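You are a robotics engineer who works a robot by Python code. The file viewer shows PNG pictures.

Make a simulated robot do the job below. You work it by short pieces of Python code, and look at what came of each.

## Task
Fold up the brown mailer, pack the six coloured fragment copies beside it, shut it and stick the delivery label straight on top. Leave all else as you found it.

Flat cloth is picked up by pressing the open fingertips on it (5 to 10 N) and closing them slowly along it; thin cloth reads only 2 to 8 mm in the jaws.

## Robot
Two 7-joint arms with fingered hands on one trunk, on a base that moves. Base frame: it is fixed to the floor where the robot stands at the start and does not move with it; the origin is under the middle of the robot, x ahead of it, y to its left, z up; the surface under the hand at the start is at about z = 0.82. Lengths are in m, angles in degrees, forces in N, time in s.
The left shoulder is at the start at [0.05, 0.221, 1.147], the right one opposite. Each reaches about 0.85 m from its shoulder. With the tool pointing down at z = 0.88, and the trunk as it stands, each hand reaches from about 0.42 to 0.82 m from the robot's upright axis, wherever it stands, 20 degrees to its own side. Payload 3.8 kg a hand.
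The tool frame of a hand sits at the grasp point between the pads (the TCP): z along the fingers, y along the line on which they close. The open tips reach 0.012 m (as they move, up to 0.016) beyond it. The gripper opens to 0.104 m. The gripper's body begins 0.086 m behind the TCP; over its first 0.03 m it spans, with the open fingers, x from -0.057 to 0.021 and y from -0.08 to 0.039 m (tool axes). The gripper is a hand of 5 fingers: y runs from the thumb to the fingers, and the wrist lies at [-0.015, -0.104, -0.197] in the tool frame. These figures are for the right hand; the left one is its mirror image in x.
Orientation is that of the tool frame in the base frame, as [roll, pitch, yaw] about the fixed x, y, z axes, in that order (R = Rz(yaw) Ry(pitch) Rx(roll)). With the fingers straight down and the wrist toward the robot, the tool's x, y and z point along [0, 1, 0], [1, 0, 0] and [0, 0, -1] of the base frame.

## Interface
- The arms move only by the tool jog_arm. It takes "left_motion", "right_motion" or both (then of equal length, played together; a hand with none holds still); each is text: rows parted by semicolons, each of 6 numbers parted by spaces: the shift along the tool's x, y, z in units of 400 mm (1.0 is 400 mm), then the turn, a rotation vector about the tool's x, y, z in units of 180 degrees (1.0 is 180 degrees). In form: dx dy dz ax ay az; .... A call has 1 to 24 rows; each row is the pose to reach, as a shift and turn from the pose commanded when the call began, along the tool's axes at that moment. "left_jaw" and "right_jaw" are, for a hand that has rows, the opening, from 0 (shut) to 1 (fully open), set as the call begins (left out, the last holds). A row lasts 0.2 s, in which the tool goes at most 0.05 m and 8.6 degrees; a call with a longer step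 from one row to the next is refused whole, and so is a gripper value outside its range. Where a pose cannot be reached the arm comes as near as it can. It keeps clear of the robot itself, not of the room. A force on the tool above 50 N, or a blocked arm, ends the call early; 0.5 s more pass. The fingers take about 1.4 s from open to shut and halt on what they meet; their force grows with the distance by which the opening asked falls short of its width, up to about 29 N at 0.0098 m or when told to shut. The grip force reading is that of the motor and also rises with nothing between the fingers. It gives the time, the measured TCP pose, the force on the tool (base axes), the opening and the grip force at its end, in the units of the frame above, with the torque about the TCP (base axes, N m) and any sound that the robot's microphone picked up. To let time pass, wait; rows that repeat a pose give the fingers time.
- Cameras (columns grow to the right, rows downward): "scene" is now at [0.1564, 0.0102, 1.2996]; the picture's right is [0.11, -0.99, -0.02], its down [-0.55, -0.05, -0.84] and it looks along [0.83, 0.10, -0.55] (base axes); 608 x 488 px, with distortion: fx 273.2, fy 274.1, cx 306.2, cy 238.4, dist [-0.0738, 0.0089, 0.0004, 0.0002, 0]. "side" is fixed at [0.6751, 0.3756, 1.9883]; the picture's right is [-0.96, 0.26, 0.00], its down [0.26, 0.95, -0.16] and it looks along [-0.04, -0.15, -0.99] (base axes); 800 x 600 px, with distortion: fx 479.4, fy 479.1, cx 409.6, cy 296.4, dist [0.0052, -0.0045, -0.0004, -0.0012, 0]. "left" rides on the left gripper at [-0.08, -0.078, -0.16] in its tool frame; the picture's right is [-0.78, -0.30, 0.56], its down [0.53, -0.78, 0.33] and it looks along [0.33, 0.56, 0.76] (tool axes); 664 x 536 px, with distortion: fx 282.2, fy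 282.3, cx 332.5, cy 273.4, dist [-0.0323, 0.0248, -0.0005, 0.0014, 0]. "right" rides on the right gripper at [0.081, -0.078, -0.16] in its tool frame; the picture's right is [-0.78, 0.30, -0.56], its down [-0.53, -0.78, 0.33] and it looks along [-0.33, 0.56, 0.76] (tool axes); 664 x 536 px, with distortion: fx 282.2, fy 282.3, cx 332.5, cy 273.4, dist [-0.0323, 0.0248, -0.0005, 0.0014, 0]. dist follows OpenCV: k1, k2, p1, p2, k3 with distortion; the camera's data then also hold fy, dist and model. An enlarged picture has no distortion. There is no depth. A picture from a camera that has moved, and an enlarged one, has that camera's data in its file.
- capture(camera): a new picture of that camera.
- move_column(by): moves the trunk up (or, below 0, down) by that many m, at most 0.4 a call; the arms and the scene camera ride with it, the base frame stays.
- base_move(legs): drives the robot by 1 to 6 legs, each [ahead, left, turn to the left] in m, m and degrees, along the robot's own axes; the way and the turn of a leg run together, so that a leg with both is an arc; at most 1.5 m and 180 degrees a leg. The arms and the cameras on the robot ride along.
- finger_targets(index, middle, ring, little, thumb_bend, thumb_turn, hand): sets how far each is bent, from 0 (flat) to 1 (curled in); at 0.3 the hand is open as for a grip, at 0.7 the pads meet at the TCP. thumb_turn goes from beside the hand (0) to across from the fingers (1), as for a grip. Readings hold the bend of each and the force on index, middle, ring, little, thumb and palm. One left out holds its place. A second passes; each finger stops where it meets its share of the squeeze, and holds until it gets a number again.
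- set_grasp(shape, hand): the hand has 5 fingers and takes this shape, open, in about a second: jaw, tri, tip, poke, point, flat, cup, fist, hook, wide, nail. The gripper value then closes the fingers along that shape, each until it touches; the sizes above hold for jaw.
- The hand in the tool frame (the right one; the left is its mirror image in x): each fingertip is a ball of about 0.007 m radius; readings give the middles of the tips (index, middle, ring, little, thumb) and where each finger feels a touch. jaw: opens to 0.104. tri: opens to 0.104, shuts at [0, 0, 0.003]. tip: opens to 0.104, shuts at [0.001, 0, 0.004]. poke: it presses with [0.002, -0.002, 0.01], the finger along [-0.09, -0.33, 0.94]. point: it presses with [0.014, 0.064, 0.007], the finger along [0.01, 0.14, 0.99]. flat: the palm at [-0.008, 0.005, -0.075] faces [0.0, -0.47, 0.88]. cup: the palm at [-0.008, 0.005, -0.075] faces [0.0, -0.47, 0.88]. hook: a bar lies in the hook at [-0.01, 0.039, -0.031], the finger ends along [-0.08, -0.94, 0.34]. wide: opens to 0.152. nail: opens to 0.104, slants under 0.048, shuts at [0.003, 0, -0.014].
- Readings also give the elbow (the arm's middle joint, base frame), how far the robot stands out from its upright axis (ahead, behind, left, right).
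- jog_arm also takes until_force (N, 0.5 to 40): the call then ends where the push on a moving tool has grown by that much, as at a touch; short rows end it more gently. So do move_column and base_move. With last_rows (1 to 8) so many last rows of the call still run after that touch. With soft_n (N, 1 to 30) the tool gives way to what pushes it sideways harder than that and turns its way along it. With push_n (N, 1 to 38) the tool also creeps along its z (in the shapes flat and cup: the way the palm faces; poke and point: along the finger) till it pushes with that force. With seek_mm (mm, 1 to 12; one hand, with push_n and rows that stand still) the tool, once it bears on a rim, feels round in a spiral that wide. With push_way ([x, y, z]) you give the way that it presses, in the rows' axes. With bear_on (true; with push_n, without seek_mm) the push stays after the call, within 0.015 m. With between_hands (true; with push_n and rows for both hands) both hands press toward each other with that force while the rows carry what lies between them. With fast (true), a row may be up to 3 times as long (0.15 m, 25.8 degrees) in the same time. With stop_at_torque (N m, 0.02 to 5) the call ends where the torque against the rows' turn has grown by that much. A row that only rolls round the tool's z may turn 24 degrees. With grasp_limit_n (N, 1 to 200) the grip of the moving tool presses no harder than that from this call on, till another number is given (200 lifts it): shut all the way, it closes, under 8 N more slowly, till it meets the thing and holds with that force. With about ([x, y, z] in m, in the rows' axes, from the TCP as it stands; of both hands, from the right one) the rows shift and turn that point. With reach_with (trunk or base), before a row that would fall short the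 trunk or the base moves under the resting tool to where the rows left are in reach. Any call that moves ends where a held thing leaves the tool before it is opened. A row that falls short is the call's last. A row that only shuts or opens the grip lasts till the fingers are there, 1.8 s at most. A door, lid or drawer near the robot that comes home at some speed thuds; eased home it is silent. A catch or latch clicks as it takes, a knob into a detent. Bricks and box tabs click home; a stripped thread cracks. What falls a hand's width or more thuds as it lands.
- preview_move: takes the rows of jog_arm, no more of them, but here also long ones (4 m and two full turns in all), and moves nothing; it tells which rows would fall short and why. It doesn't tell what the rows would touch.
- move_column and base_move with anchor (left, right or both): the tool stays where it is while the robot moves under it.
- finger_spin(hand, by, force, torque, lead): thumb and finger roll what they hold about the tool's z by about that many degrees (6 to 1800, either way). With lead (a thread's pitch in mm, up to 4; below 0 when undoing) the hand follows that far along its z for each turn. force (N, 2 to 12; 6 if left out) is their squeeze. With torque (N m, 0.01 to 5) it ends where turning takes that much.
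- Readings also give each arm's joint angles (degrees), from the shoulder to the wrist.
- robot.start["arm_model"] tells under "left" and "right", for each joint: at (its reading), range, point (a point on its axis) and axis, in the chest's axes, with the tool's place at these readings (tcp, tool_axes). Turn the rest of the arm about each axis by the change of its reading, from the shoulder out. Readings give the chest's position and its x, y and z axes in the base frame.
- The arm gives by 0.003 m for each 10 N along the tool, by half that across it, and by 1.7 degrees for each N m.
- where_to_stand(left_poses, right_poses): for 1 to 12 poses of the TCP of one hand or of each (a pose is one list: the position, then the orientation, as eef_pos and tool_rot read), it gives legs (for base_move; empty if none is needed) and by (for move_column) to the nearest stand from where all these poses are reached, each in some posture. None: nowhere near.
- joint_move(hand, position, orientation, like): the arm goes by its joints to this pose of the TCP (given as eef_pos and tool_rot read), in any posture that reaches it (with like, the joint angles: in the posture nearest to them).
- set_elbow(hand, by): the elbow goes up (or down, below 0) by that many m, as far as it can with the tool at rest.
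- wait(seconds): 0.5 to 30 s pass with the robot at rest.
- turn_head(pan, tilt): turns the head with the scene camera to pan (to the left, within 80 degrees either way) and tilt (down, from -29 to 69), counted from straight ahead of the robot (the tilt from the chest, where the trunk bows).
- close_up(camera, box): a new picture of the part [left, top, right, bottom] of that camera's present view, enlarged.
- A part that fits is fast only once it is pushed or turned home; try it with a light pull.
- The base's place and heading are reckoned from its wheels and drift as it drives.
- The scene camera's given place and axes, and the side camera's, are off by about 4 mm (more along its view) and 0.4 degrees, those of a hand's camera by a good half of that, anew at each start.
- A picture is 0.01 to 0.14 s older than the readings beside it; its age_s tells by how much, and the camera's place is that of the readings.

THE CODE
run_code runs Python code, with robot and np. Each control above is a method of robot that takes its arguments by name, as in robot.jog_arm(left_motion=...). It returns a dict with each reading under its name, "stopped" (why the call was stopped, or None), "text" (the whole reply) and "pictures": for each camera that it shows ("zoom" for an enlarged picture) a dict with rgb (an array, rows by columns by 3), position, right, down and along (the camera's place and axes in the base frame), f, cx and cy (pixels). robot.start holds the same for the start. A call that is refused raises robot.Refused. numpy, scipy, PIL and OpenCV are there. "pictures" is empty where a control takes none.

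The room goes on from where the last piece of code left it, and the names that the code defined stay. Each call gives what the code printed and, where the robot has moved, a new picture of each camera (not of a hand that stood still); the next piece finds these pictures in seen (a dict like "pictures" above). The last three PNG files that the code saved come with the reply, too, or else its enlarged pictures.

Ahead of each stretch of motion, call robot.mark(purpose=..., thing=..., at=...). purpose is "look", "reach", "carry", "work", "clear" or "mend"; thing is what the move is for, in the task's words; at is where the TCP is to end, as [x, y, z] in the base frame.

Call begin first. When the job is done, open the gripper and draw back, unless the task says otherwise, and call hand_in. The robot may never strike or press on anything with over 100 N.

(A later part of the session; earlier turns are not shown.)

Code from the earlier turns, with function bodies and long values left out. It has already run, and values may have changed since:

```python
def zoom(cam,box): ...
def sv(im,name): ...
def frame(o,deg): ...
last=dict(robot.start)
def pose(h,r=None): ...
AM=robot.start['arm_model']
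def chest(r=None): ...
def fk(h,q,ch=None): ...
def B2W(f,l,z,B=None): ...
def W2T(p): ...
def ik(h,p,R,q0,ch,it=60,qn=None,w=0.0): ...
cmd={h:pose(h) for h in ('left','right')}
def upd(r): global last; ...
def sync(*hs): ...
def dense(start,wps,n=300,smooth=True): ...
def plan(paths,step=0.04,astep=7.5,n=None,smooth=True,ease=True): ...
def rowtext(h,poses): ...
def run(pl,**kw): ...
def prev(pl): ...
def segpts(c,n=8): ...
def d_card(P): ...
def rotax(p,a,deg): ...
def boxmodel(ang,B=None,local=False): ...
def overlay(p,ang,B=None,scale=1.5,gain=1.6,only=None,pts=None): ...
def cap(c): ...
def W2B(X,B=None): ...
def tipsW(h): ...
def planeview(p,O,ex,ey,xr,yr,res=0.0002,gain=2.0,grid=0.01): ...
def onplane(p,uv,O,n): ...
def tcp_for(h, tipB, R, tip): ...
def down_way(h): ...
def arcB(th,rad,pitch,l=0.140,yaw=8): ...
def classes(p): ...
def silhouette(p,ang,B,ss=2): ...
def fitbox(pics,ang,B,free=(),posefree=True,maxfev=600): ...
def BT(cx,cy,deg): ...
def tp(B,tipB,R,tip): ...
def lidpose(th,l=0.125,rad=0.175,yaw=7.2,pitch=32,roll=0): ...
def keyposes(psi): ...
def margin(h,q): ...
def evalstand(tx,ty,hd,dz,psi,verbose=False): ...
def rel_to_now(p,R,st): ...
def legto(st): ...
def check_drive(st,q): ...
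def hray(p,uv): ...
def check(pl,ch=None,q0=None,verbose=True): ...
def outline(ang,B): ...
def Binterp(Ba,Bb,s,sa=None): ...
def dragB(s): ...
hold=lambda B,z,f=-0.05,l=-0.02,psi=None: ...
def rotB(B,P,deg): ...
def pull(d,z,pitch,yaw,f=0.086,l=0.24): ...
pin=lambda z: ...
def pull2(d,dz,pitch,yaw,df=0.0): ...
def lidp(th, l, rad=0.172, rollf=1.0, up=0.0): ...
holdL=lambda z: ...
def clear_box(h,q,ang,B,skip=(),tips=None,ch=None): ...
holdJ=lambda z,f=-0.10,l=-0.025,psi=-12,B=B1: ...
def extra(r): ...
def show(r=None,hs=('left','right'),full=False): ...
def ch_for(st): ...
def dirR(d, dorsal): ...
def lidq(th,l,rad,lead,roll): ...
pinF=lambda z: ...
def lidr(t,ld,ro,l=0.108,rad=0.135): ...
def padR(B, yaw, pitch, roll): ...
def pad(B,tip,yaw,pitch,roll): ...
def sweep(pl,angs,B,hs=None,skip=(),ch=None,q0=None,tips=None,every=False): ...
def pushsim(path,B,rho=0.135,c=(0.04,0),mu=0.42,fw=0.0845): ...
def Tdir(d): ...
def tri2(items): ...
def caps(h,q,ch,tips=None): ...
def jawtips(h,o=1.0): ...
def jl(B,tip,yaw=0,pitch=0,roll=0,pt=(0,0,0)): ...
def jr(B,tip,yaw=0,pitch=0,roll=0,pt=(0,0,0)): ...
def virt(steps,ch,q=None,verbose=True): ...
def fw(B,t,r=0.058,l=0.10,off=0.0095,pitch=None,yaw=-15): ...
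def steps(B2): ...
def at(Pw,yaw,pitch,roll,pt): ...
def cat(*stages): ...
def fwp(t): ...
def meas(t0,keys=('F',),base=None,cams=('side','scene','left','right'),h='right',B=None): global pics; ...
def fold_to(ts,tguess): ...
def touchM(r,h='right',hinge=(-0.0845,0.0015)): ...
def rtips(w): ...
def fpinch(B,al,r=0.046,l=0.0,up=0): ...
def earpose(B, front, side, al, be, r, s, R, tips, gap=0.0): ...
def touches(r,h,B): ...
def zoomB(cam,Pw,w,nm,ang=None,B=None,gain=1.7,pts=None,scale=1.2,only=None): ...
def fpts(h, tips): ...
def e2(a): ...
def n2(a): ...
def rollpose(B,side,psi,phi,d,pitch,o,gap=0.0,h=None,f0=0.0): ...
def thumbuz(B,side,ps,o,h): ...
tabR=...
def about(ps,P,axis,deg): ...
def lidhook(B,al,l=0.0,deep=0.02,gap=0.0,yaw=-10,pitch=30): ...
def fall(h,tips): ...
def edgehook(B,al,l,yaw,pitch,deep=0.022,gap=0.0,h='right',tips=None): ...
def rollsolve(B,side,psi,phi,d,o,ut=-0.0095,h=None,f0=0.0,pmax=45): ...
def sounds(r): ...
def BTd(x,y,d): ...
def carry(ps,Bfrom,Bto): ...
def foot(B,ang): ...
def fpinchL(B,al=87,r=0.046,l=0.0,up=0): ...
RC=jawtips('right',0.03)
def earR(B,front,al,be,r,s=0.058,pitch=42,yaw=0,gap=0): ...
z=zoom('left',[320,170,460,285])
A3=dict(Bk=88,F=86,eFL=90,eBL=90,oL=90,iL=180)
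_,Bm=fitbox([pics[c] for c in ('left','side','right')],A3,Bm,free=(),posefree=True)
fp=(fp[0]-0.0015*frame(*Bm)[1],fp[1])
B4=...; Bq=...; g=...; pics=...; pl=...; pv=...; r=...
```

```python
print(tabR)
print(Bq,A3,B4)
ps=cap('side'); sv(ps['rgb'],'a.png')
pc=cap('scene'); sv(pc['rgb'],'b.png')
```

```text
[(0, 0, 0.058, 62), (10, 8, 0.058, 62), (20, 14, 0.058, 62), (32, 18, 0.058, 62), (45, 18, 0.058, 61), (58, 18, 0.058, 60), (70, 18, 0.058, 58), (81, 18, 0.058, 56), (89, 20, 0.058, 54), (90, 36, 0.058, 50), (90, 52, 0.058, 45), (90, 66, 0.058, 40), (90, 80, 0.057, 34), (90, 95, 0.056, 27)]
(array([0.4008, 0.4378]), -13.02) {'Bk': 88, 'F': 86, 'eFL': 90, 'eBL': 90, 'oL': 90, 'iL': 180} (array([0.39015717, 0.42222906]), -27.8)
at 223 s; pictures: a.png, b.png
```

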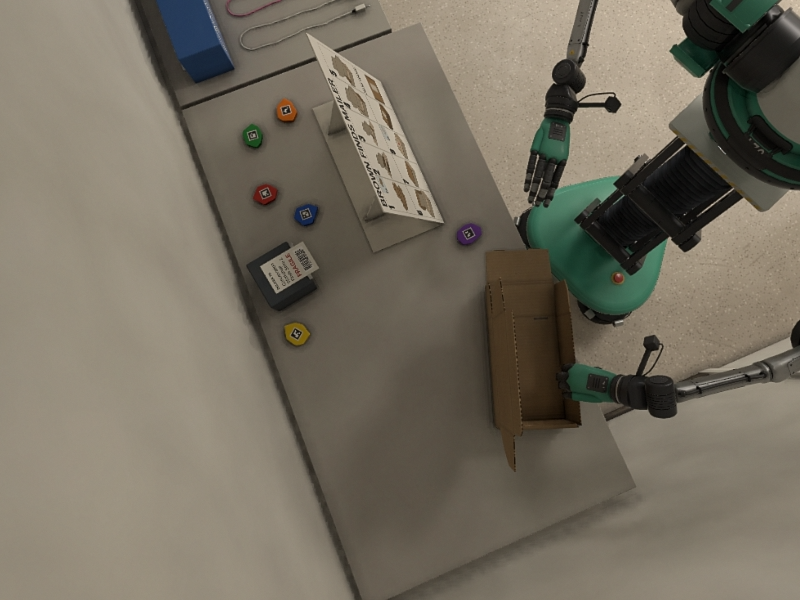

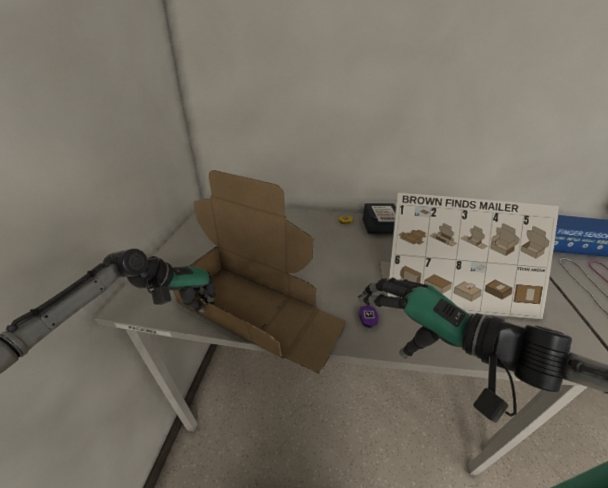

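```python
Bt=B4
ch=chest()
print('cmd',{h:np.round(cmd[h][0],4) for h in cmd}, 'shoulder',fk('right',last['right_joint angles'])[2][1])
def sols(h,ps,ch,n=30,seed=0):
    rng=np.random.default_rng(seed); rg=np.array(AM[h]['range']); out=[]
    for k in range(n):
        q0=rg[:,0]+(rg[:,1]-rg[:,0])*rng.uniform(0.15,0.85,7)
        q,ep,er,pts=ik(h,ps[0],ps[1],q0,ch,it=80)
        if ep<0.001 and er<0.5: out.append((round(float(margin(h,q))),np.round(q).astype(int).tolist(),np.round(pts[3],2).tolist()))
    return sorted(out,reverse=True)
for nm,ps in (('F0',earR(Bt,True,86,0,0.06)),('F90',earR(Bt,True,86,90,0.06)),('F168',earR(Bt,True,86,168,0.06)),('B0',earR(Bt,False,88,0,0.06)),('B168',earR(Bt,False,88,168,0.06)),
              ('r0',rollpose(Bt,-1,0,0,0.058,62,0.7)),('r90',rollpose(Bt,-1,89,20,0.058,54,0.7)),('r150',rollpose(Bt,-1,90,150,0.05,3,0.35))):
    s=sols('right',ps,ch,16); print(nm,np.round(ps[0],3)); 
    for x in s[:5]: print('   ',x)
```

```text
cmd {'left': array([0.3205, 0.4765, 0.871 ]), 'right': array([0.284 , 0.0661, 0.99  ])} shoulder [-0.03351726 -0.09028271  1.21999659]
F0 [0.181 0.324 0.864]
    (28, [52, 41, -100, 116, 133, 49, -78], [0.2, -0.16, 1.05])
    (28, [0, 26, -45, 116, -30, -21, 46], [0.02, -0.19, 0.95])
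    (20, [-20, -3, -23, 116, 34, -22, -46], [-0.13, -0.11, 0.94])
    (17, [79, 30, -130, 116, -40, -65, 122], [0.25, -0.09, 1.14])
    (9, [-24, -14, -17, 116, 43, -29, -65], [-0.16, -0.07, 0.96])
F90 [0.288 0.315 0.881]
    (36, [39, 45, -73, 108, -40, -26, 92], [0.17, -0.2, 1.04])
    (36, [39, 45, -74, 108, -41, -26, 93], [0.17, -0.19, 1.04])
    (30, [61, 46, -99, 108, 134, 35, -68], [0.22, -0.18, 1.1])
    (29, [-2, 6, -18, 108, 41, -27, -37], [-0.03, -0.11, 0.93])
    (13, [91, 35, -134, 108, -44, -52, 136], [0.26, -0.11, 1.18])
F168 [0.298 0.381 0.88 ]
    (47, [61, 34, -95, 97, -40, -34, 108], [0.22, -0.12, 1.08])
    (47, [30, 27, -57, 97, -22, -20, 60], [0.14, -0.13, 0.98])
    (24, [63, 34, -98, 97, 140, 35, -70], [0.23, -0.11, 1.08])
    (21, [6, -2, -21, 97, 34, -25, -35], [-0.01, -0.05, 0.93])
    (20, [87, 26, -127, 97, -38, -47, 133], [0.25, -0.06, 1.17])
B0 [0.39  0.205 0.878]
    (43, [65, 62, -100, 101, 97, 23, -26], [0.2, -0.24, 1.14])
    (43, [16, 50, -37, 101, -67, 3, 114], [0.12, -0.25, 1.03])
    (43, [3, 23, -7, 101, 78, -30, -57], [0.04, -0.18, 0.95])
    (34, [2, 11, 2, 101, -108, 41, 118], [0.01, -0.13, 0.93])
    (14, [6, -9, 17, 101, 61, -57, -71], [-0.02, -0.04, 0.93])
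B168 [0.379 0.348 0.866]
    (58, [42, 35, -66, 86, -42, -11, 94], [0.18, -0.14, 1.03])
    (47, [60, 38, -91, 86, -57, -21, 125], [0.22, -0.13, 1.08])
    (41, [63, 38, -95, 86, 123, 23, -52], [0.23, -0.13, 1.09])
    (33, [17, 10, -22, 86, 57, -21, -43], [0.07, -0.08, 0.94])
    (14, [89, 28, -133, 86, -51, -41, 152], [0.26, -0.07, 1.18])
r0 [0.241 0.164 0.752]
    (38, [39, 47, -109, 83, 76, 71, -21], [0.16, -0.21, 1.03])
    (20, [-18, -3, 10, 83, -56, 58, 47], [-0.11, -0.12, 0.94])
    (10, [56, 39, -137, 83, 93, 85, -23], [0.2, -0.16, 1.06])
    (8, [-14, -15, 23, 83, 109, -68, -127], [-0.12, -0.06, 0.94])
    (6, [59, 37, -141, 83, 96, 87, -22], [0.2, -0.15, 1.06])
r90 [0.312 0.298 0.933]
    (34, [75, 49, -113, 110, -64, -46, 135], [0.23, -0.18, 1.14])
    (34, [60, 52, -96, 110, 113, 37, -50], [0.21, -0.2, 1.1])
    (34, [23, 45, -52, 110, -68, -16, 111], [0.13, -0.22, 1.01])
    (34, [-1, 15, -18, 110, 69, -16, -55], [0.0, -0.15, 0.93])
    (21, [4, 25, -26, 110, -128, 7, 151], [0.04, -0.18, 0.95])
r150 [0.326 0.325 0.867]
    (35, [32, 12, -34, 93, 26, -69, 0], [0.13, -0.06, 0.98])
    (29, [28, 6, -27, 93, 21, -72, -6], [0.1, -0.04, 0.96])
    (19, [102, 25, -128, 93, -127, 25, -117], [0.26, -0.06, 1.24])
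    (7, [44, 25, -52, 93, -144, 61, -165], [0.18, -0.09, 1.02])
    (6, [43, 24, -51, 93, -144, 62, -166], [0.18, -0.09, 1.02])
at 223 s; pictures: none, as the robot has not moved
```

```python
A4=dict(A3)
pin=cmd['left'][0]+cmd['left'][1]@np.array([-0.003,0,0.003])
Lturn=[about(cmd['left'],pin,[0,0,1],-a) for a in (7.5,15)]
hov=jr(Bt,(0.105,-0.275,0.095),90-8,42)
pl=plan({'left':Lturn,'right':[hov]},step=0.03,astep=3)
q1=check(pl); print(prev(pl))
sweep(pl,A4,Bq,hs=['right'],tips={'right':RC}); sweep(pl,A4,Bt,hs=['right'],tips={'right':RC})
def earseq(B,front,al,bes,r=0.06,pitch=45,yawf=None,s=0.058):
    return [earR(B,front,al,be,r,s,pitch,yawf(be) if yawf else 0) for be in bes]
up=list(np.linspace(0,168,13)); dn=[154,138,120,102,86,76]
for front,yf in ((False,lambda be:-8),(False,lambda be:np.interp(be,[0,90,168],[0,-5,-20])),(True,lambda be:0),(True,lambda be:np.interp(be,[0,90,168],[-15,0,15]))):
    seq=earseq(Bt,front,86 if front else 88,up+dn,yawf=yf)
    p_={'right':seq}; k='eFR' if front else 'eBR'
    angs=[dict(A4,**{k:b},**({'eBR':84} if front else {})) for b in up+dn]
    q0={'left':q1['left'],'right':np.array([70,50,-110,105,-70,-35,140.])}
    print(front); check(p_,q0=q0); sweep(p_,angs,Bt,skip=(k,),q0=q0,tips={'right':RC}); sweep(p_,angs,Bt,skip=[x for x in boxmodel(A4) if x!=k],q0=q0,tips={'right':RC},every=True)
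```

```text
7 rows {'ik_left': (-0.0, 6, 0.0), 'lim_left': (51.297, 6), 'ik_right': (-0.0, 6, 0.0), 'lim_right': (0.0, 1), 'wall': (0.147, 0, 'left', 'elbow'), 'backwall': (0.578, 6, 'left', 'f3'), 'card': (0.161, 6, 'right', 'f3'), 'table': (0.094, 6, 'right', 'thenar'), 'hands': (0.268, 6, 'f0', 'f0')} {'left': [64, 28, -62, 57, 93, -62, -57], 'right': [104, 72, -146, 120, -66, -39, 145]}
every row is in reach
left fingertips at the last pose, as now bent (base frame): [[0.324, 0.467, 0.867], [0.333, 0.482, 0.868], [0.341, 0.495, 0.871], [0.354, 0.505, 0.882], [0.317, 0.479, 0.868]]
right fingertips at the last pose, as now bent (base frame): [[0.378, 0.17, 0.951], [0.392, 0.161, 0.949], [0.404, 0.15, 0.953], [0.408, 0.128, 0.966], [0.331, 0.095, 0.871]]
right [(6, 0.079, 'thumb', 'iR'), (5, 0.087, 'thumb', 'iR'), (4, 0.103, 'thumb', 'iR'), (3, 0.12, 'thumb', 'iR'), (2, 0.137, 'thumb', 'iR')]
right [(6, 0.063, 'f0', 'eBR'), (5, 0.072, 'f0', 'eBR'), (4, 0.09, 'f1', 'dR'), (3, 0.101, 'f1', 'dR'), (2, 0.115, 'f1', 'dR')]
False
19 rows {'ik_right': (-0.0, 18, 0.0), 'lim_right': (31.221, 0), 'wall': (0.159, 0, 'left', 'j6'), 'backwall': (0.531, 12, 'right', 'f3'), 'card': (0.162, 0, 'right', 'palm2'), 'table': (0.04, 12, 'right', 'thenar'), 'hands': (0.063, 13, 'f1', 'f0')} {'right': [69, 51, -109, 106, -52, -43, 127]}
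right [(4, 0.011, 'f2', 'dR'), (18, 0.011, 'f3', 'dR'), (5, 0.012, 'f3', 'dR'), (6, 0.012, 'f3', 'dR'), (12, 0.012, 'f3', 'Bk')]
right [(0, -0.001, 'f0', 'eBR'), (1, -0.001, 'f0', 'eBR'), (2, -0.001, 'f0', 'eBR'), (3, -0.0, 'f0', 'eBR'), (4, 0.0, 'f0', 'eBR'), (5, 0.001, 'f0', 'eBR'), (6, -0.0, 'f1', 'eBR'), (7, -0.004, 'f1', 'eBR'), (8, -0.002, 'f2', 'eBR'), (9, -0.001, 'f2', 'eBR'), (10, 0.001, 'f3', 'eBR'), (11, 0.001, 'f3', 'eBR'), (12, 0.001, 'f3', 'eBR'), (13, 0.001, 'f3', 'eBR'), (14, 0.001, 'f3', 'eBR'), (15, -0.002, 'f2', 'eBR'), (16, -0.003, 'f1', 'eBR'), (17, -0.001, 'f1', 'eBR'), (18, 0.001, 'f0', 'eBR')]
False
19 rows {'ik_right': (-0.0, 18, 0.0), 'lim_right': (13.172, 0), 'wall': (0.159, 0, 'left', 'j6'), 'backwall': (0.523, 12, 'right', 'f2'), 'card': (0.153, 0, 'right', 'palm2'), 'table': (0.041, 12, 'right', 'thenar'), 'hands': (0.068, 10, 'f1', 'f0')} {'right': [69, 52, -109, 105, -58, -38, 131]}
right [(4, 0.009, 'f2', 'dR'), (5, 0.009, 'f3', 'dR'), (18, 0.009, 'f3', 'dR'), (3, 0.01, 'f2', 'dR'), (6, 0.011, 'f3', 'dR')]
right [(0, -0.001, 'f0', 'eBR'), (1, -0.001, 'f0', 'eBR'), (2, -0.0, 'f0', 'eBR'), (3, -0.0, 'f0', 'eBR'), (4, 0.0, 'f0', 'eBR'), (5, 0.001, 'f0', 'eBR'), (6, -0.001, 'f1', 'eBR'), (7, -0.004, 'f1', 'eBR'), (8, -0.002, 'f2', 'eBR'), (9, -0.002, 'f2', 'eBR'), (10, 0.001, 'f2', 'eBR'), (11, 0.001, 'f3', 'eBR'), (12, 0.001, 'f3', 'eBR'), (13, 0.001, 'f3', 'eBR'), (14, 0.001, 'f2', 'eBR'), (15, -0.002, 'f2', 'eBR'), (16, -0.003, 'f1', 'eBR'), (17, -0.002, 'f1', 'eBR'), (18, 0.001, 'f0', 'eBR')]
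True
19 rows {'ik_right': (-0.0, 18, 0.0), 'lim_right': (29.351, 1), 'wall': (0.159, 0, 'left', 'j6'), 'backwall': (0.578, 18, 'left', 'f3'), 'card': (0.246, 15, 'right', 'j6'), 'table': (0.059, 14, 'right', 'thenar'), 'hands': (0.019, 12, 'f0', 'f0')} {'right': [67, 45, -110, 110, -52, -44, 121]}
right [(16, 0.003, 'f3', 'eBR'), (7, 0.004, 'f3', 'eBR'), (8, 0.007, 'f3', 'eBR'), (12, 0.012, 'f0', 'F'), (17, 0.013, 'f3', 'eBR')]
right [(0, -0.001, 'f3', 'eFR'), (1, -0.001, 'f3', 'eFR'), (2, 0.0, 'f3', 'eFR'), (3, 0.001, 'f3', 'eFR'), (4, -0.0, 'f2', 'eFR'), (5, -0.003, 'f2', 'eFR'), (6, -0.005, 'f1', 'eFR'), (7, 0.001, 'f0', 'eFR'), (8, 0.001, 'f0', 'eFR'), (9, 0.001, 'f0', 'eFR'), (10, 0.001, 'f0', 'eFR'), (11, 0.001, 'f0', 'eFR'), (12, 0.001, 'f0', 'eFR'), (13, 0.001, 'f0', 'eFR'), (14, 0.001, 'f0', 'eFR'), (15, 0.001, 'f0', 'eFR'), (16, 0.001, 'f0', 'eFR'), (17, -0.004, 'f1', 'eFR'), (18, -0.003, 'f1', 'eFR')]
True
19 rows {'ik_right': (-0.0, 18, 0.0), 'lim_right': (20.053, 12), 'wall': (0.159, 0, 'left', 'j6'), 'backwall': (0.578, 18, 'left', 'f3'), 'card': (0.212, 11, 'right', 'j6'), 'table': (0.054, 12, 'right', 'thenar'), 'hands': (0.015, 12, 'f0', 'f1')} {'right': [66, 44, -109, 110, -50, -47, 119]}
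right [(16, 0.003, 'f3', 'eBR'), (7, 0.004, 'f3', 'eBR'), (8, 0.01, 'f3', 'eBR'), (12, 0.012, 'f0', 'F'), (17, 0.013, 'f3', 'eBR')]
right [(0, -0.001, 'f3', 'eFR'), (1, 0.0, 'f3', 'eFR'), (2, 0.001, 'f3', 'eFR'), (3, 0.001, 'f3', 'eFR'), (4, -0.002, 'f2', 'eFR'), (5, -0.002, 'f1', 'eFR'), (6, -0.005, 'f1', 'eFR'), (7, 0.0, 'f1', 'eFR'), (8, 0.001, 'f0', 'eFR'), (9, 0.001, 'f0', 'eFR'), (10, 0.001, 'f0', 'eFR'), (11, 0.001, 'f0', 'eFR'), (12, 0.001, 'f0', 'eFR'), (13, 0.001, 'f0', 'eFR'), (14, 0.001, 'f0', 'eFR'), (15, 0.001, 'f0', 'eFR'), (16, 0.001, 'f0', 'eFR'), (17, -0.004, 'f1', 'eFR'), (18, -0.004, 'f1', 'eFR')]
at 223 s; pictures: scene, side
```

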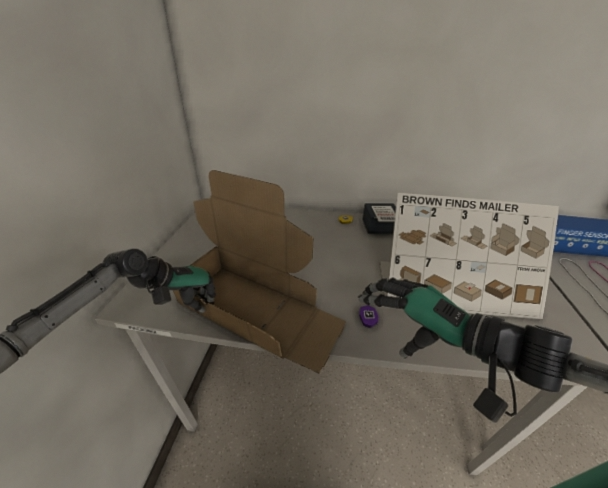

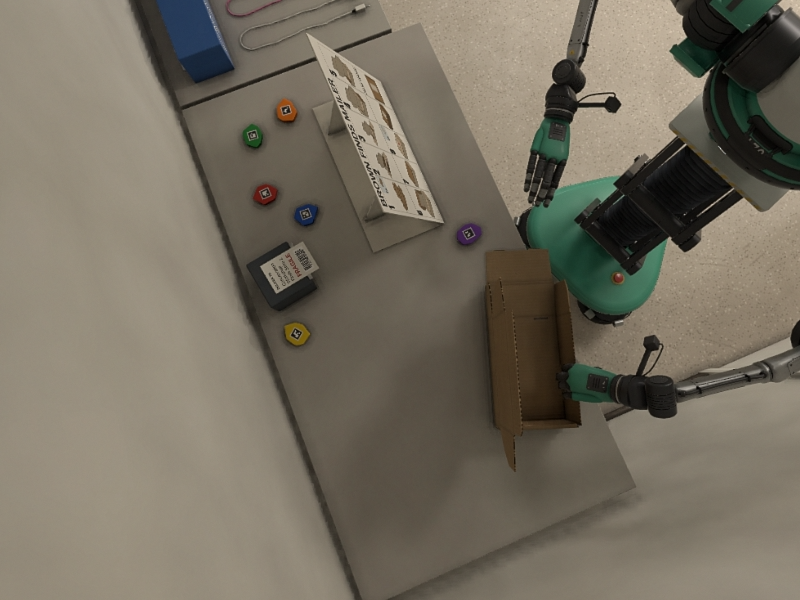

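```python
robot.mark(purpose='carry',thing='brown mailer (turn its right side over the table edge)',at=np.round(Lturn[-1][0],3).tolist())
pl=plan({'left':Lturn,'right':[hov]},step=0.03,astep=2.2)
assert prev(pl).startswith('every row')
r=run(pl,right_jaw=0.02); show(r); print(sounds(r))
pics=[cap('side'),cap('scene')]
An,Bn=fitbox(pics,A4,B4); print(An,Bn,W2T(np.r_[Bn[0],0.82]),Bn[1]-7.2)
zoomB('side',B2W(0,-0.06,0.04,Bn),130,'a.png',An,Bn); zoomB('scene',B2W(0,-0.08,0.08,Bn),130,'b.png',An,Bn)
```

```text
t 227.6 stopped: None {}
  left [0.3231, 0.4757, 0.8699] [178.1, 0.4, 46.3] F [0.5, -0.9, 0.1] w 0.0 ff [18.9, 5.5, 2.0, 0.0, 26.3, 0.0] q [65, 28, -63, 56, 95, -61, -57] elbT [-0.005, 0.52, 1.102]
  right [0.3568, 0.1316, 0.9133] [138.0, -0.2, 144.4] F [-0.7, 0.4, 0.1] w 0.0493 ff [0.0, 0.0, 0.0, 0.1, 0.0, 0.0] q [53, 79, -90, 119, -68, -27, 137] elbT [0.11, -0.33, 1.166]
["left joints allow a turn about the tool's z of: [20.0, -160.0]", "right joints allow a turn about the tool's z of: [170.0, -20.0]"]
{'Bk': 88.0, 'F': 86.0, 'eFL': 90.0, 'eBL': 90.0, 'oL': 90.0, 'iL': 180.0} (array([0.3899, 0.4241]), -31.7) [0.43997935 0.37188842 0.82      ] -38.9
at 229 s; pictures: scene, right, left, side, a.png, b.png
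```

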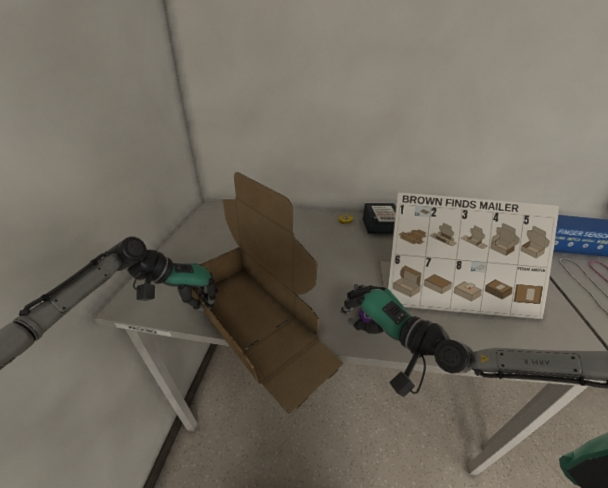

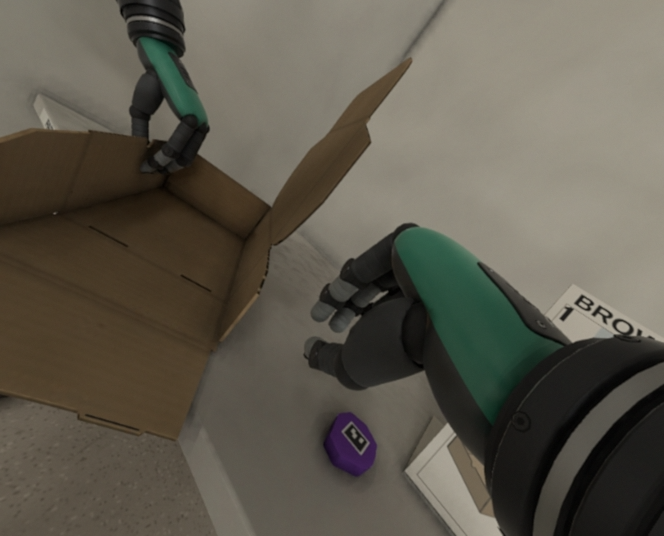

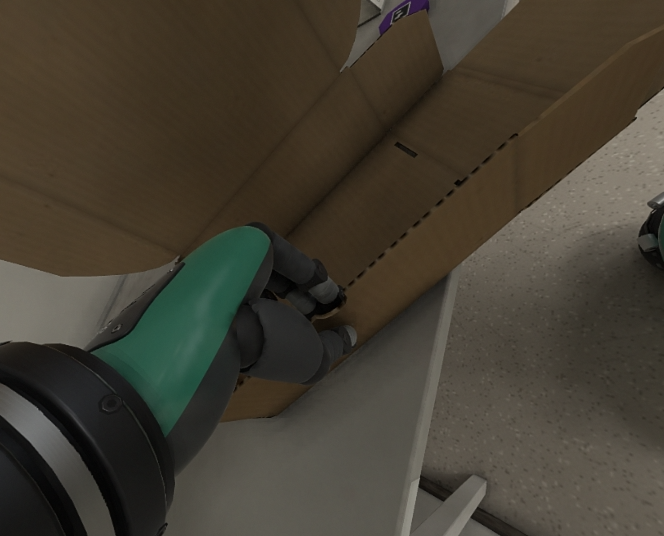

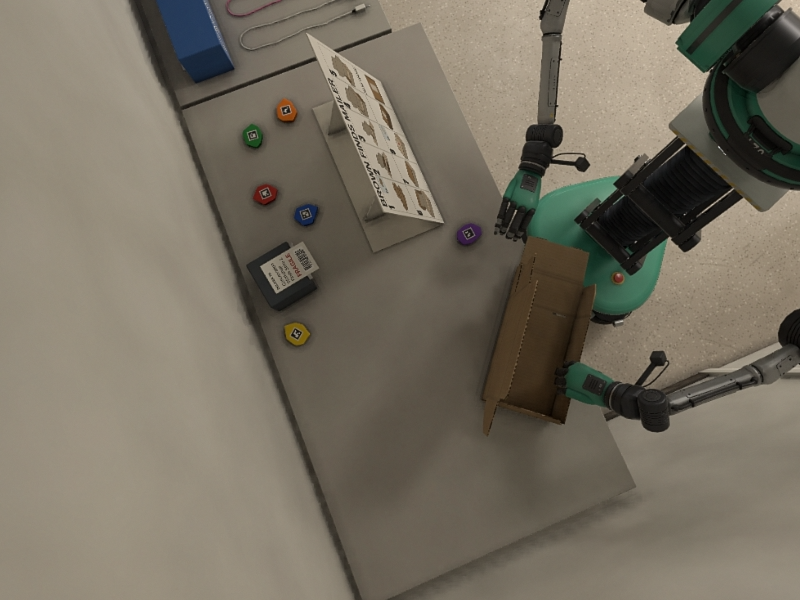

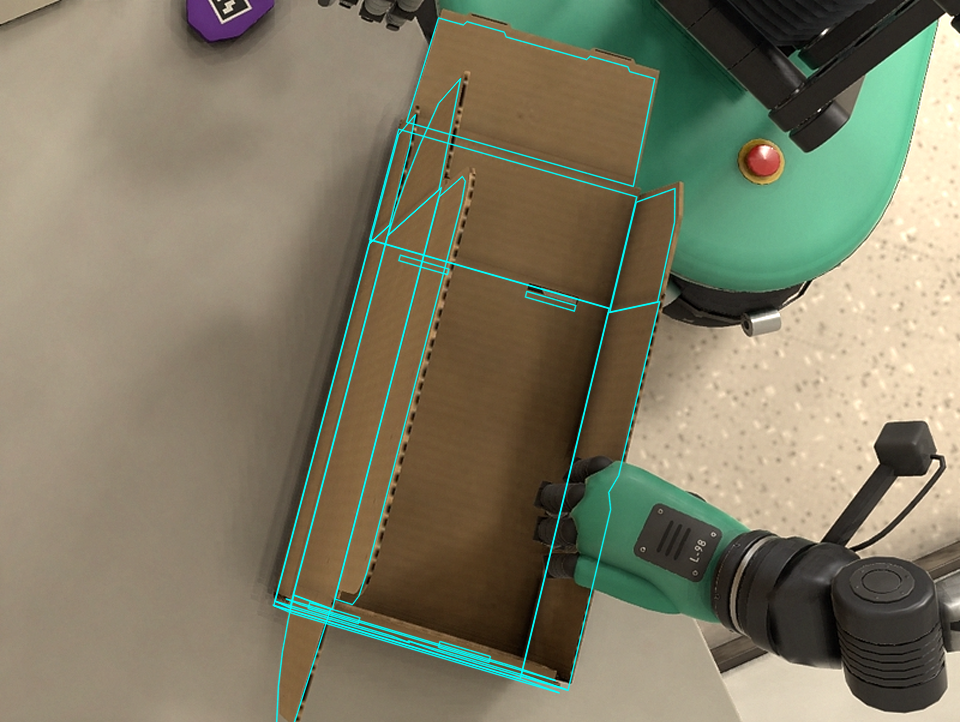

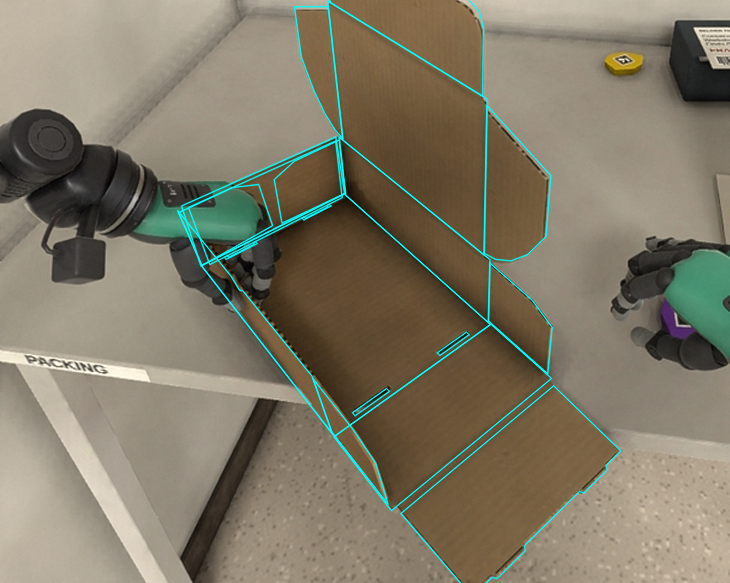

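```python
pr,plf,psd,psc=cap('right'),cap('left'),cap('side'),cap('scene')
for nm,pp in (('right',[pr]),('side',[psd]),('scene',[psc]),('r+s',[pr,psd])):
    print(nm,fitbox(pp,A4,Bn,free=('Bk','F') if nm=='r+s' else ()))
An,B5=fitbox([pr,psd],A4,Bn)
sv(overlay(pr,A4,B5),'a.png'); sv(overlay(plf,A4,B5),'b.png')
touches(last,'left',B5); print(W2B(tipsW('left'),B5).round(4))
```

```text
right ({'Bk': 88.0, 'F': 86.0, 'eFL': 90.0, 'eBL': 90.0, 'oL': 90.0, 'iL': 180.0}, (array([0.3889, 0.417 ]), -32.3))
side ({'Bk': 88.0, 'F': 86.0, 'eFL': 90.0, 'eBL': 90.0, 'oL': 90.0, 'iL': 180.0}, (array([0.3894, 0.4203]), -31.66))
scene ({'Bk': 88.0, 'F': 86.0, 'eFL': 90.0, 'eBL': 90.0, 'oL': 90.0, 'iL': 180.0}, (array([0.3907, 0.4253]), -31.76))
r+s ({'Bk': 88.3, 'F': 86.0, 'eFL': 90.0, 'eBL': 90.0, 'oL': 90.0, 'iL': 180.0}, (array([0.3898, 0.4164]), -32.42))
  touch left 0 [-0.0861  0.0075  0.0456] 18.9
  touch left 1 [-0.086   0.0252  0.0456] 5.5
  touch left 2 [-0.0864  0.0417  0.05  ] 2.0
  touch left 4 [-0.0901  0.0157  0.0479] 26.3
[[-0.0833  0.0074  0.0471]
 [-0.0802  0.0249  0.0459]
 [-0.0814  0.0415  0.0515]
 [-0.0767  0.0559  0.0622]
 [-0.0942  0.0159  0.0473]]
at 229 s; pictures: a.png, b.png
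```

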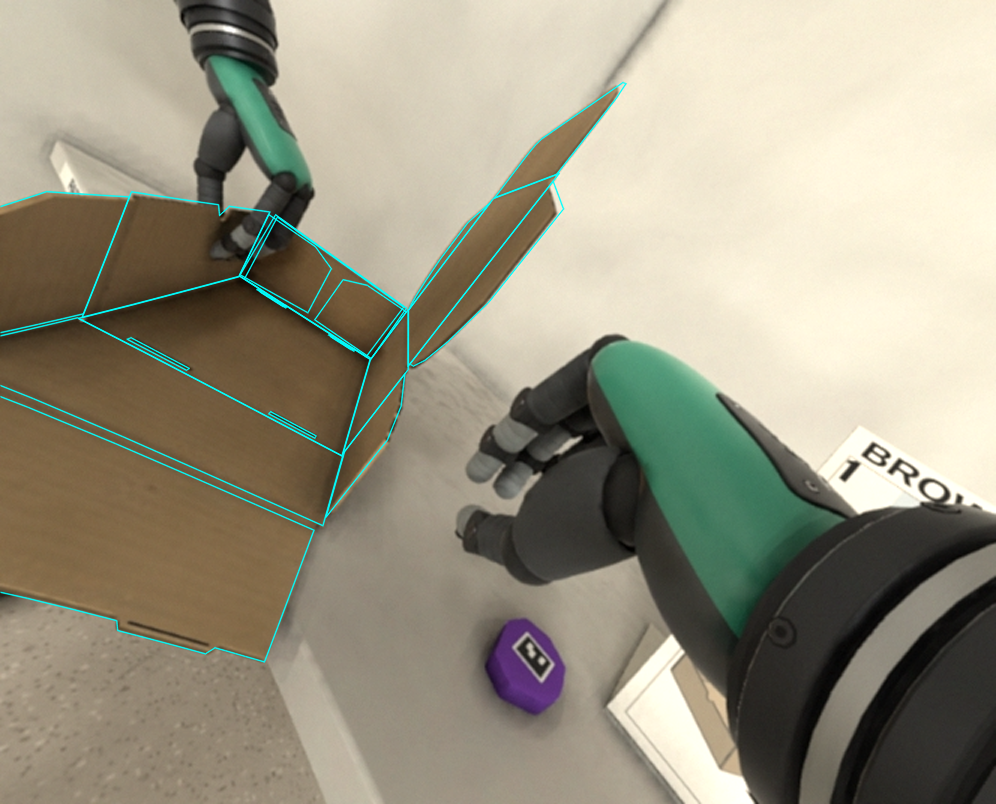

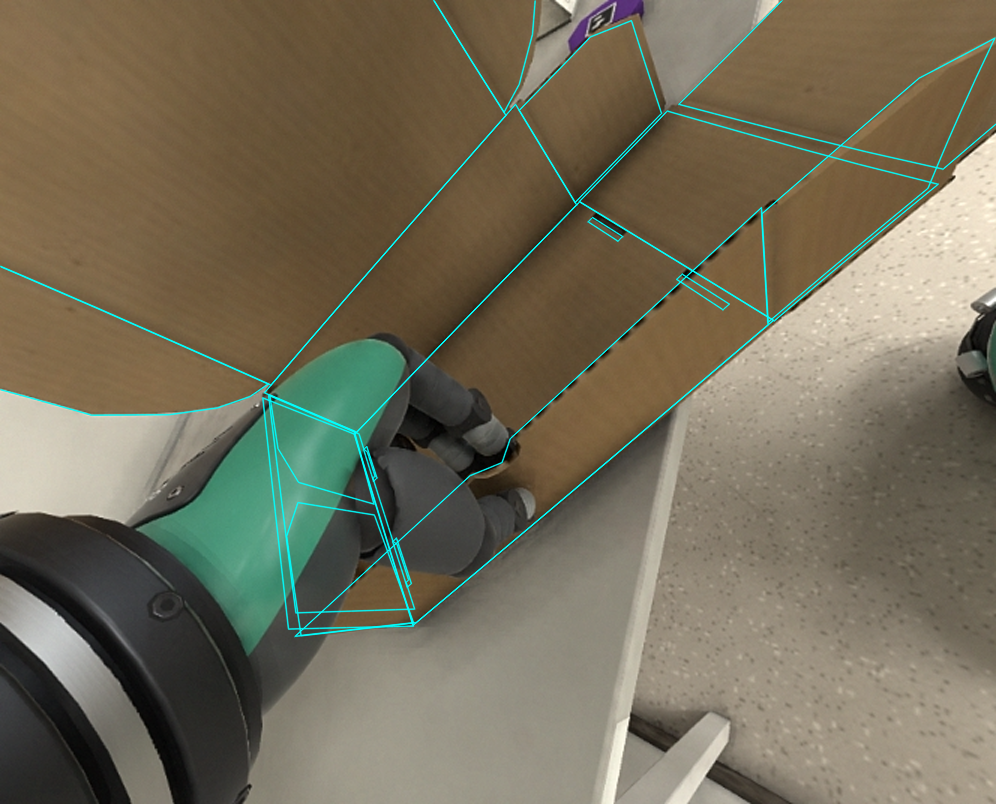

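```python
robot.mark(purpose='work',thing='brown mailer (hold it down)',at=np.round(cmd['left'][0],3).tolist())
pl=plan({'left':[about(cmd['left'],pin,[0,0,1],9)]},n=4)
r=run(pl,push_n=13,bear_on=True,push_way=down_way('left')); show(r,hs=('left',))
B0p=earR(B5,False,88,0,0.06,0.058,45,-8,gap=0.007)
robot.mark(purpose='reach',thing='brown mailer (back right ear)',at=np.round(B0p[0],3).tolist())
r=upd(robot.set_grasp(shape='jaw',hand='right'))
mid=earR(B5,False,88,0,0.072,0.10,44,-8,gap=0.014)
pl=plan({'right':[mid,B0p]},n=8); check(pl); sweep(pl,A4,B5,tips={'right':RC},every=True); assert prev(pl).startswith('every row')
r=run(pl,right_jaw=0.03); show(r); print(sounds(r))
pr,psd=cap('right'),cap('side'); print(fitbox([pr,psd],A4,B5))
sv(overlay(pr,A4,B5),'a.png')
```

```text
t 230.2 stopped: None {}
  left [0.3233, 0.4747, 0.8678] [177.5, -0.1, 54.9] F [-2.0, -0.7, 13.8] w 0.0 ff [15.4, 6.3, 6.9, 0.0, 28.4, 0.1] q [64, 31, -64, 63, 90, -55, -45] elbT [-0.017, 0.532, 1.095]
8 rows {'ik_right': (-0.0, 7, 0.0), 'lim_right': (24.781, 0), 'wall': (0.155, 7, 'left', 'elbow'), 'backwall': (0.558, 7, 'right', 'f3'), 'card': (0.156, 1, 'right', 'f3'), 'table': (0.052, 7, 'right', 'thenar'), 'hands': (0.211, 7, 'f0', 'f0')} {'right': [52, 62, -90, 108, -60, -36, 127]}
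right [(0, 0.053, 'f0', 'eBR'), (1, 0.043, 'f0', 'eBR'), (2, 0.032, 'f0', 'eBR'), (3, 0.022, 'f0', 'eBR'), (4, 0.013, 'f0', 'eBR'), (5, 0.01, 'f0', 'eBR'), (6, 0.007, 'f0', 'eBR'), (7, 0.006, 'f0', 'eBR')]
t 234.3 stopped: None {}
  left [0.3235, 0.475, 0.8677] [177.5, 0.0, 54.9] F [0.3, 0.0, 12.3] w 0.0 ff [15.8, 5.7, 6.3, 0.1, 27.0, 0.0] q [64, 31, -64, 63, 90, -55, -45] elbT [-0.02, 0.533, 1.097]
  right [0.3766, 0.1978, 0.875] [134.6, 0.0, 139.6] F [-0.6, -0.1, -0.6] w 0.0472 ff [0.1, 0.0, 0.0, 0.1, 0.1, 0.1] q [51, 61, -89, 107, -61, -36, 128] elbT [0.149, -0.27, 1.107]
["right joints allow a turn about the tool's z of: [200.0, -80.0]"]
({'Bk': 88.0, 'F': 86.0, 'eFL': 90.0, 'eBL': 90.0, 'oL': 90.0, 'iL': 180.0}, (array([0.3719, 0.4018]), -34.87))
at 234 s; pictures: scene, right, left, side, a.png
```

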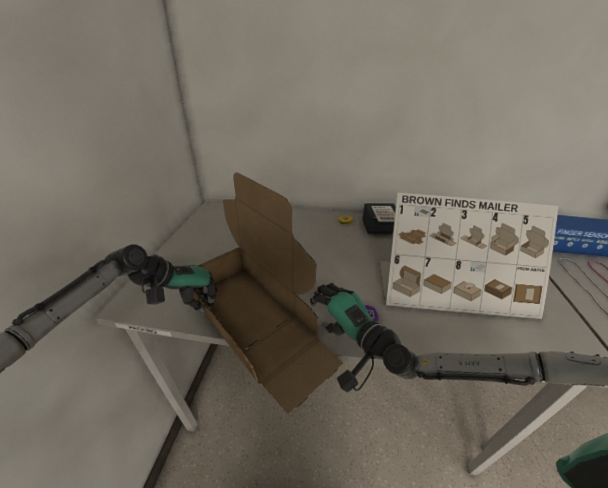

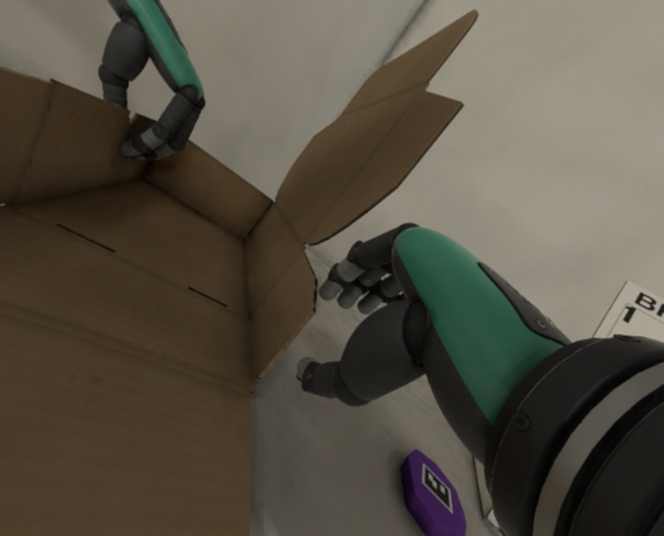

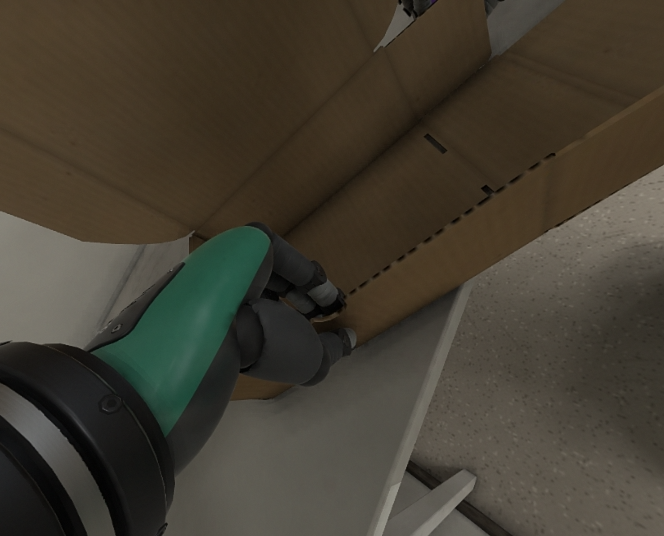

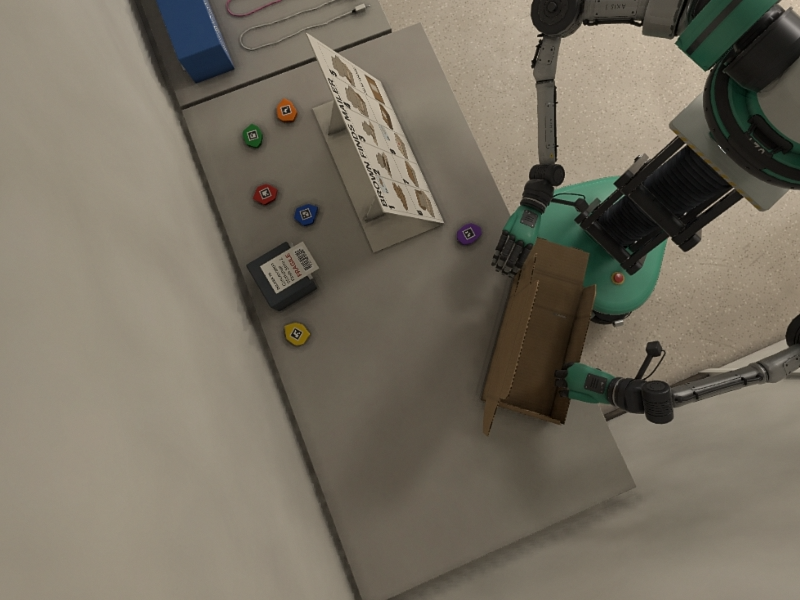

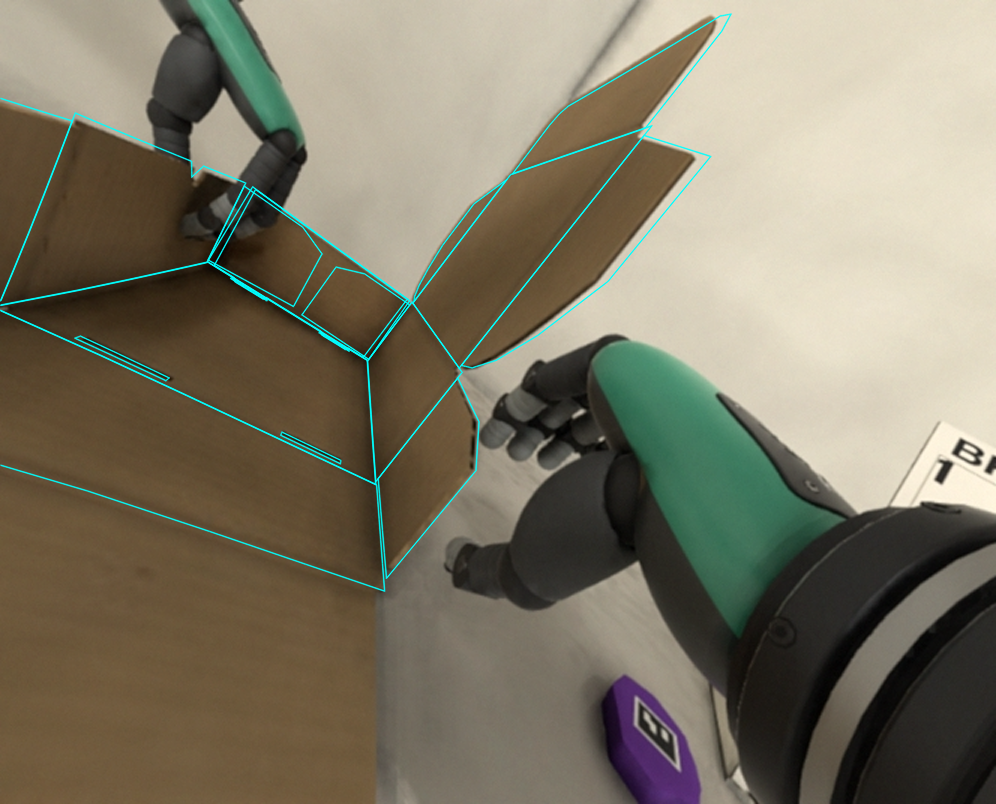

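```python
c=robot.capture(camera='right'); print(c['text'])
print(last['right_bend'],last['right_fingertips'],last['right_shape'])
```

```text
taken
[0.54, 0.52, 0.5, 0.44, 0.5, 1.0] [[0.0057, 0.0273, 0.0044], [-0.0109, 0.0304, 0.0041], [-0.0267, 0.0334, -0.0002], [-0.0426, 0.0429, -0.0117], [0.0007, -0.0308, 0.003]] jaw
at 236 s; pictures: none, as the robot has not moved
```

```python
print(list(c.keys()))
pr=cap('right'); sv(overlay(pr,A4,B5,pts=pose('right')[0]+RC@pose('right')[1].T),'a.png')
```

```text
['stopped', 'text', 'taken', 'pictures']
at 236 s; pictures: a.png
```

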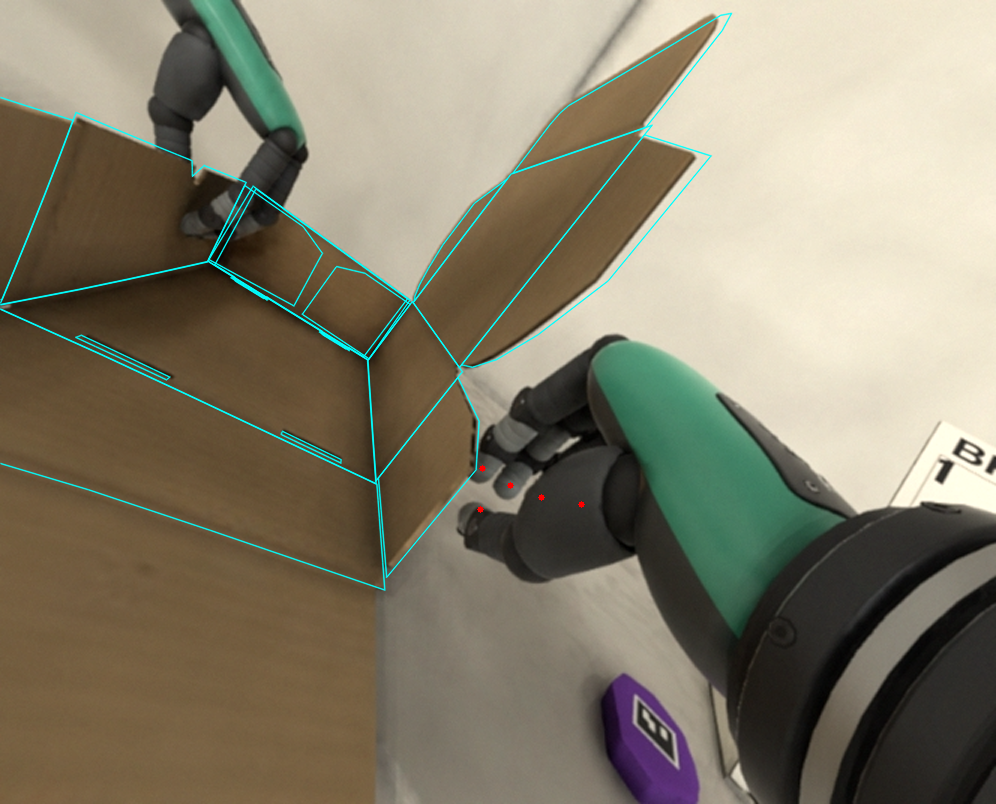

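```python
def eB(be,gap=0,r=0.06,s=0.058): return earR(B5,False,88,be,r,s,45,-8,gap)
robot.mark(purpose='work',thing='brown mailer (fold the back right ear)',at=np.round(eB(168)[0],3).tolist())
pl={'right':[eB(b) for b in (2,12,26,40,54,68,82,96,110,124,136,142)]}
assert prev(pl).startswith('every row')
r=run(pl,grasp_limit_n=200); show(r,hs=('right',)); touches(r,'right',B5)
if not r['stopped'] and np.linalg.norm(last['right_wrist_force'])<4:
    r=run({'right':[eB(b) for b in (148,154,160,165,169)]},until_force=4); show(r); touches(r,'right',B5); print(sounds(r))
zoomB('side',B2W(0.02,-0.1,0.04,B5),70,'a.png',dict(A4,eBR=168),B5,only=['eBR','Bk'])
```

```text
t 239.3 stopped: None {}
  right [0.3505, 0.3439, 0.8654] [134.7, 0.1, 139.5] F [-0.2, -0.3, -0.6] w 0.0015 ff [0.0, 0.0, 0.0, 0.7, 0.0, 0.0] q [54, 36, -90, 94, -46, -42, 110] elbT [0.189, -0.158, 1.058]
  touch right 3 [ 0.0545 -0.0859  0.0642] 0.7
t 241.0 stopped: None {}
  left [0.3234, 0.4751, 0.8678] [177.5, 0.0, 54.9] F [0.8, 0.4, 12.8] w 0.0 ff [16.8, 5.9, 4.8, 0.1, 26.4, 0.0] q [64, 31, -64, 62, 90, -55, -45] elbT [-0.021, 0.531, 1.1]
  right [0.3772, 0.3481, 0.8639] [134.7, 0.2, 139.4] F [-1.1, -1.0, -0.2] w 0.0015 ff [0.1, 0.0, 0.1, 1.5, 0.1, 0.0] q [56, 34, -89, 88, -47, -38, 114] elbT [0.193, -0.147, 1.06]
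  touch right 3 [ 0.0789 -0.0749  0.0769] 1.5
["right joints allow a turn about the tool's z of: [170.0, -40.0]"]
at 241 s; pictures: scene, right, side, a.png
```

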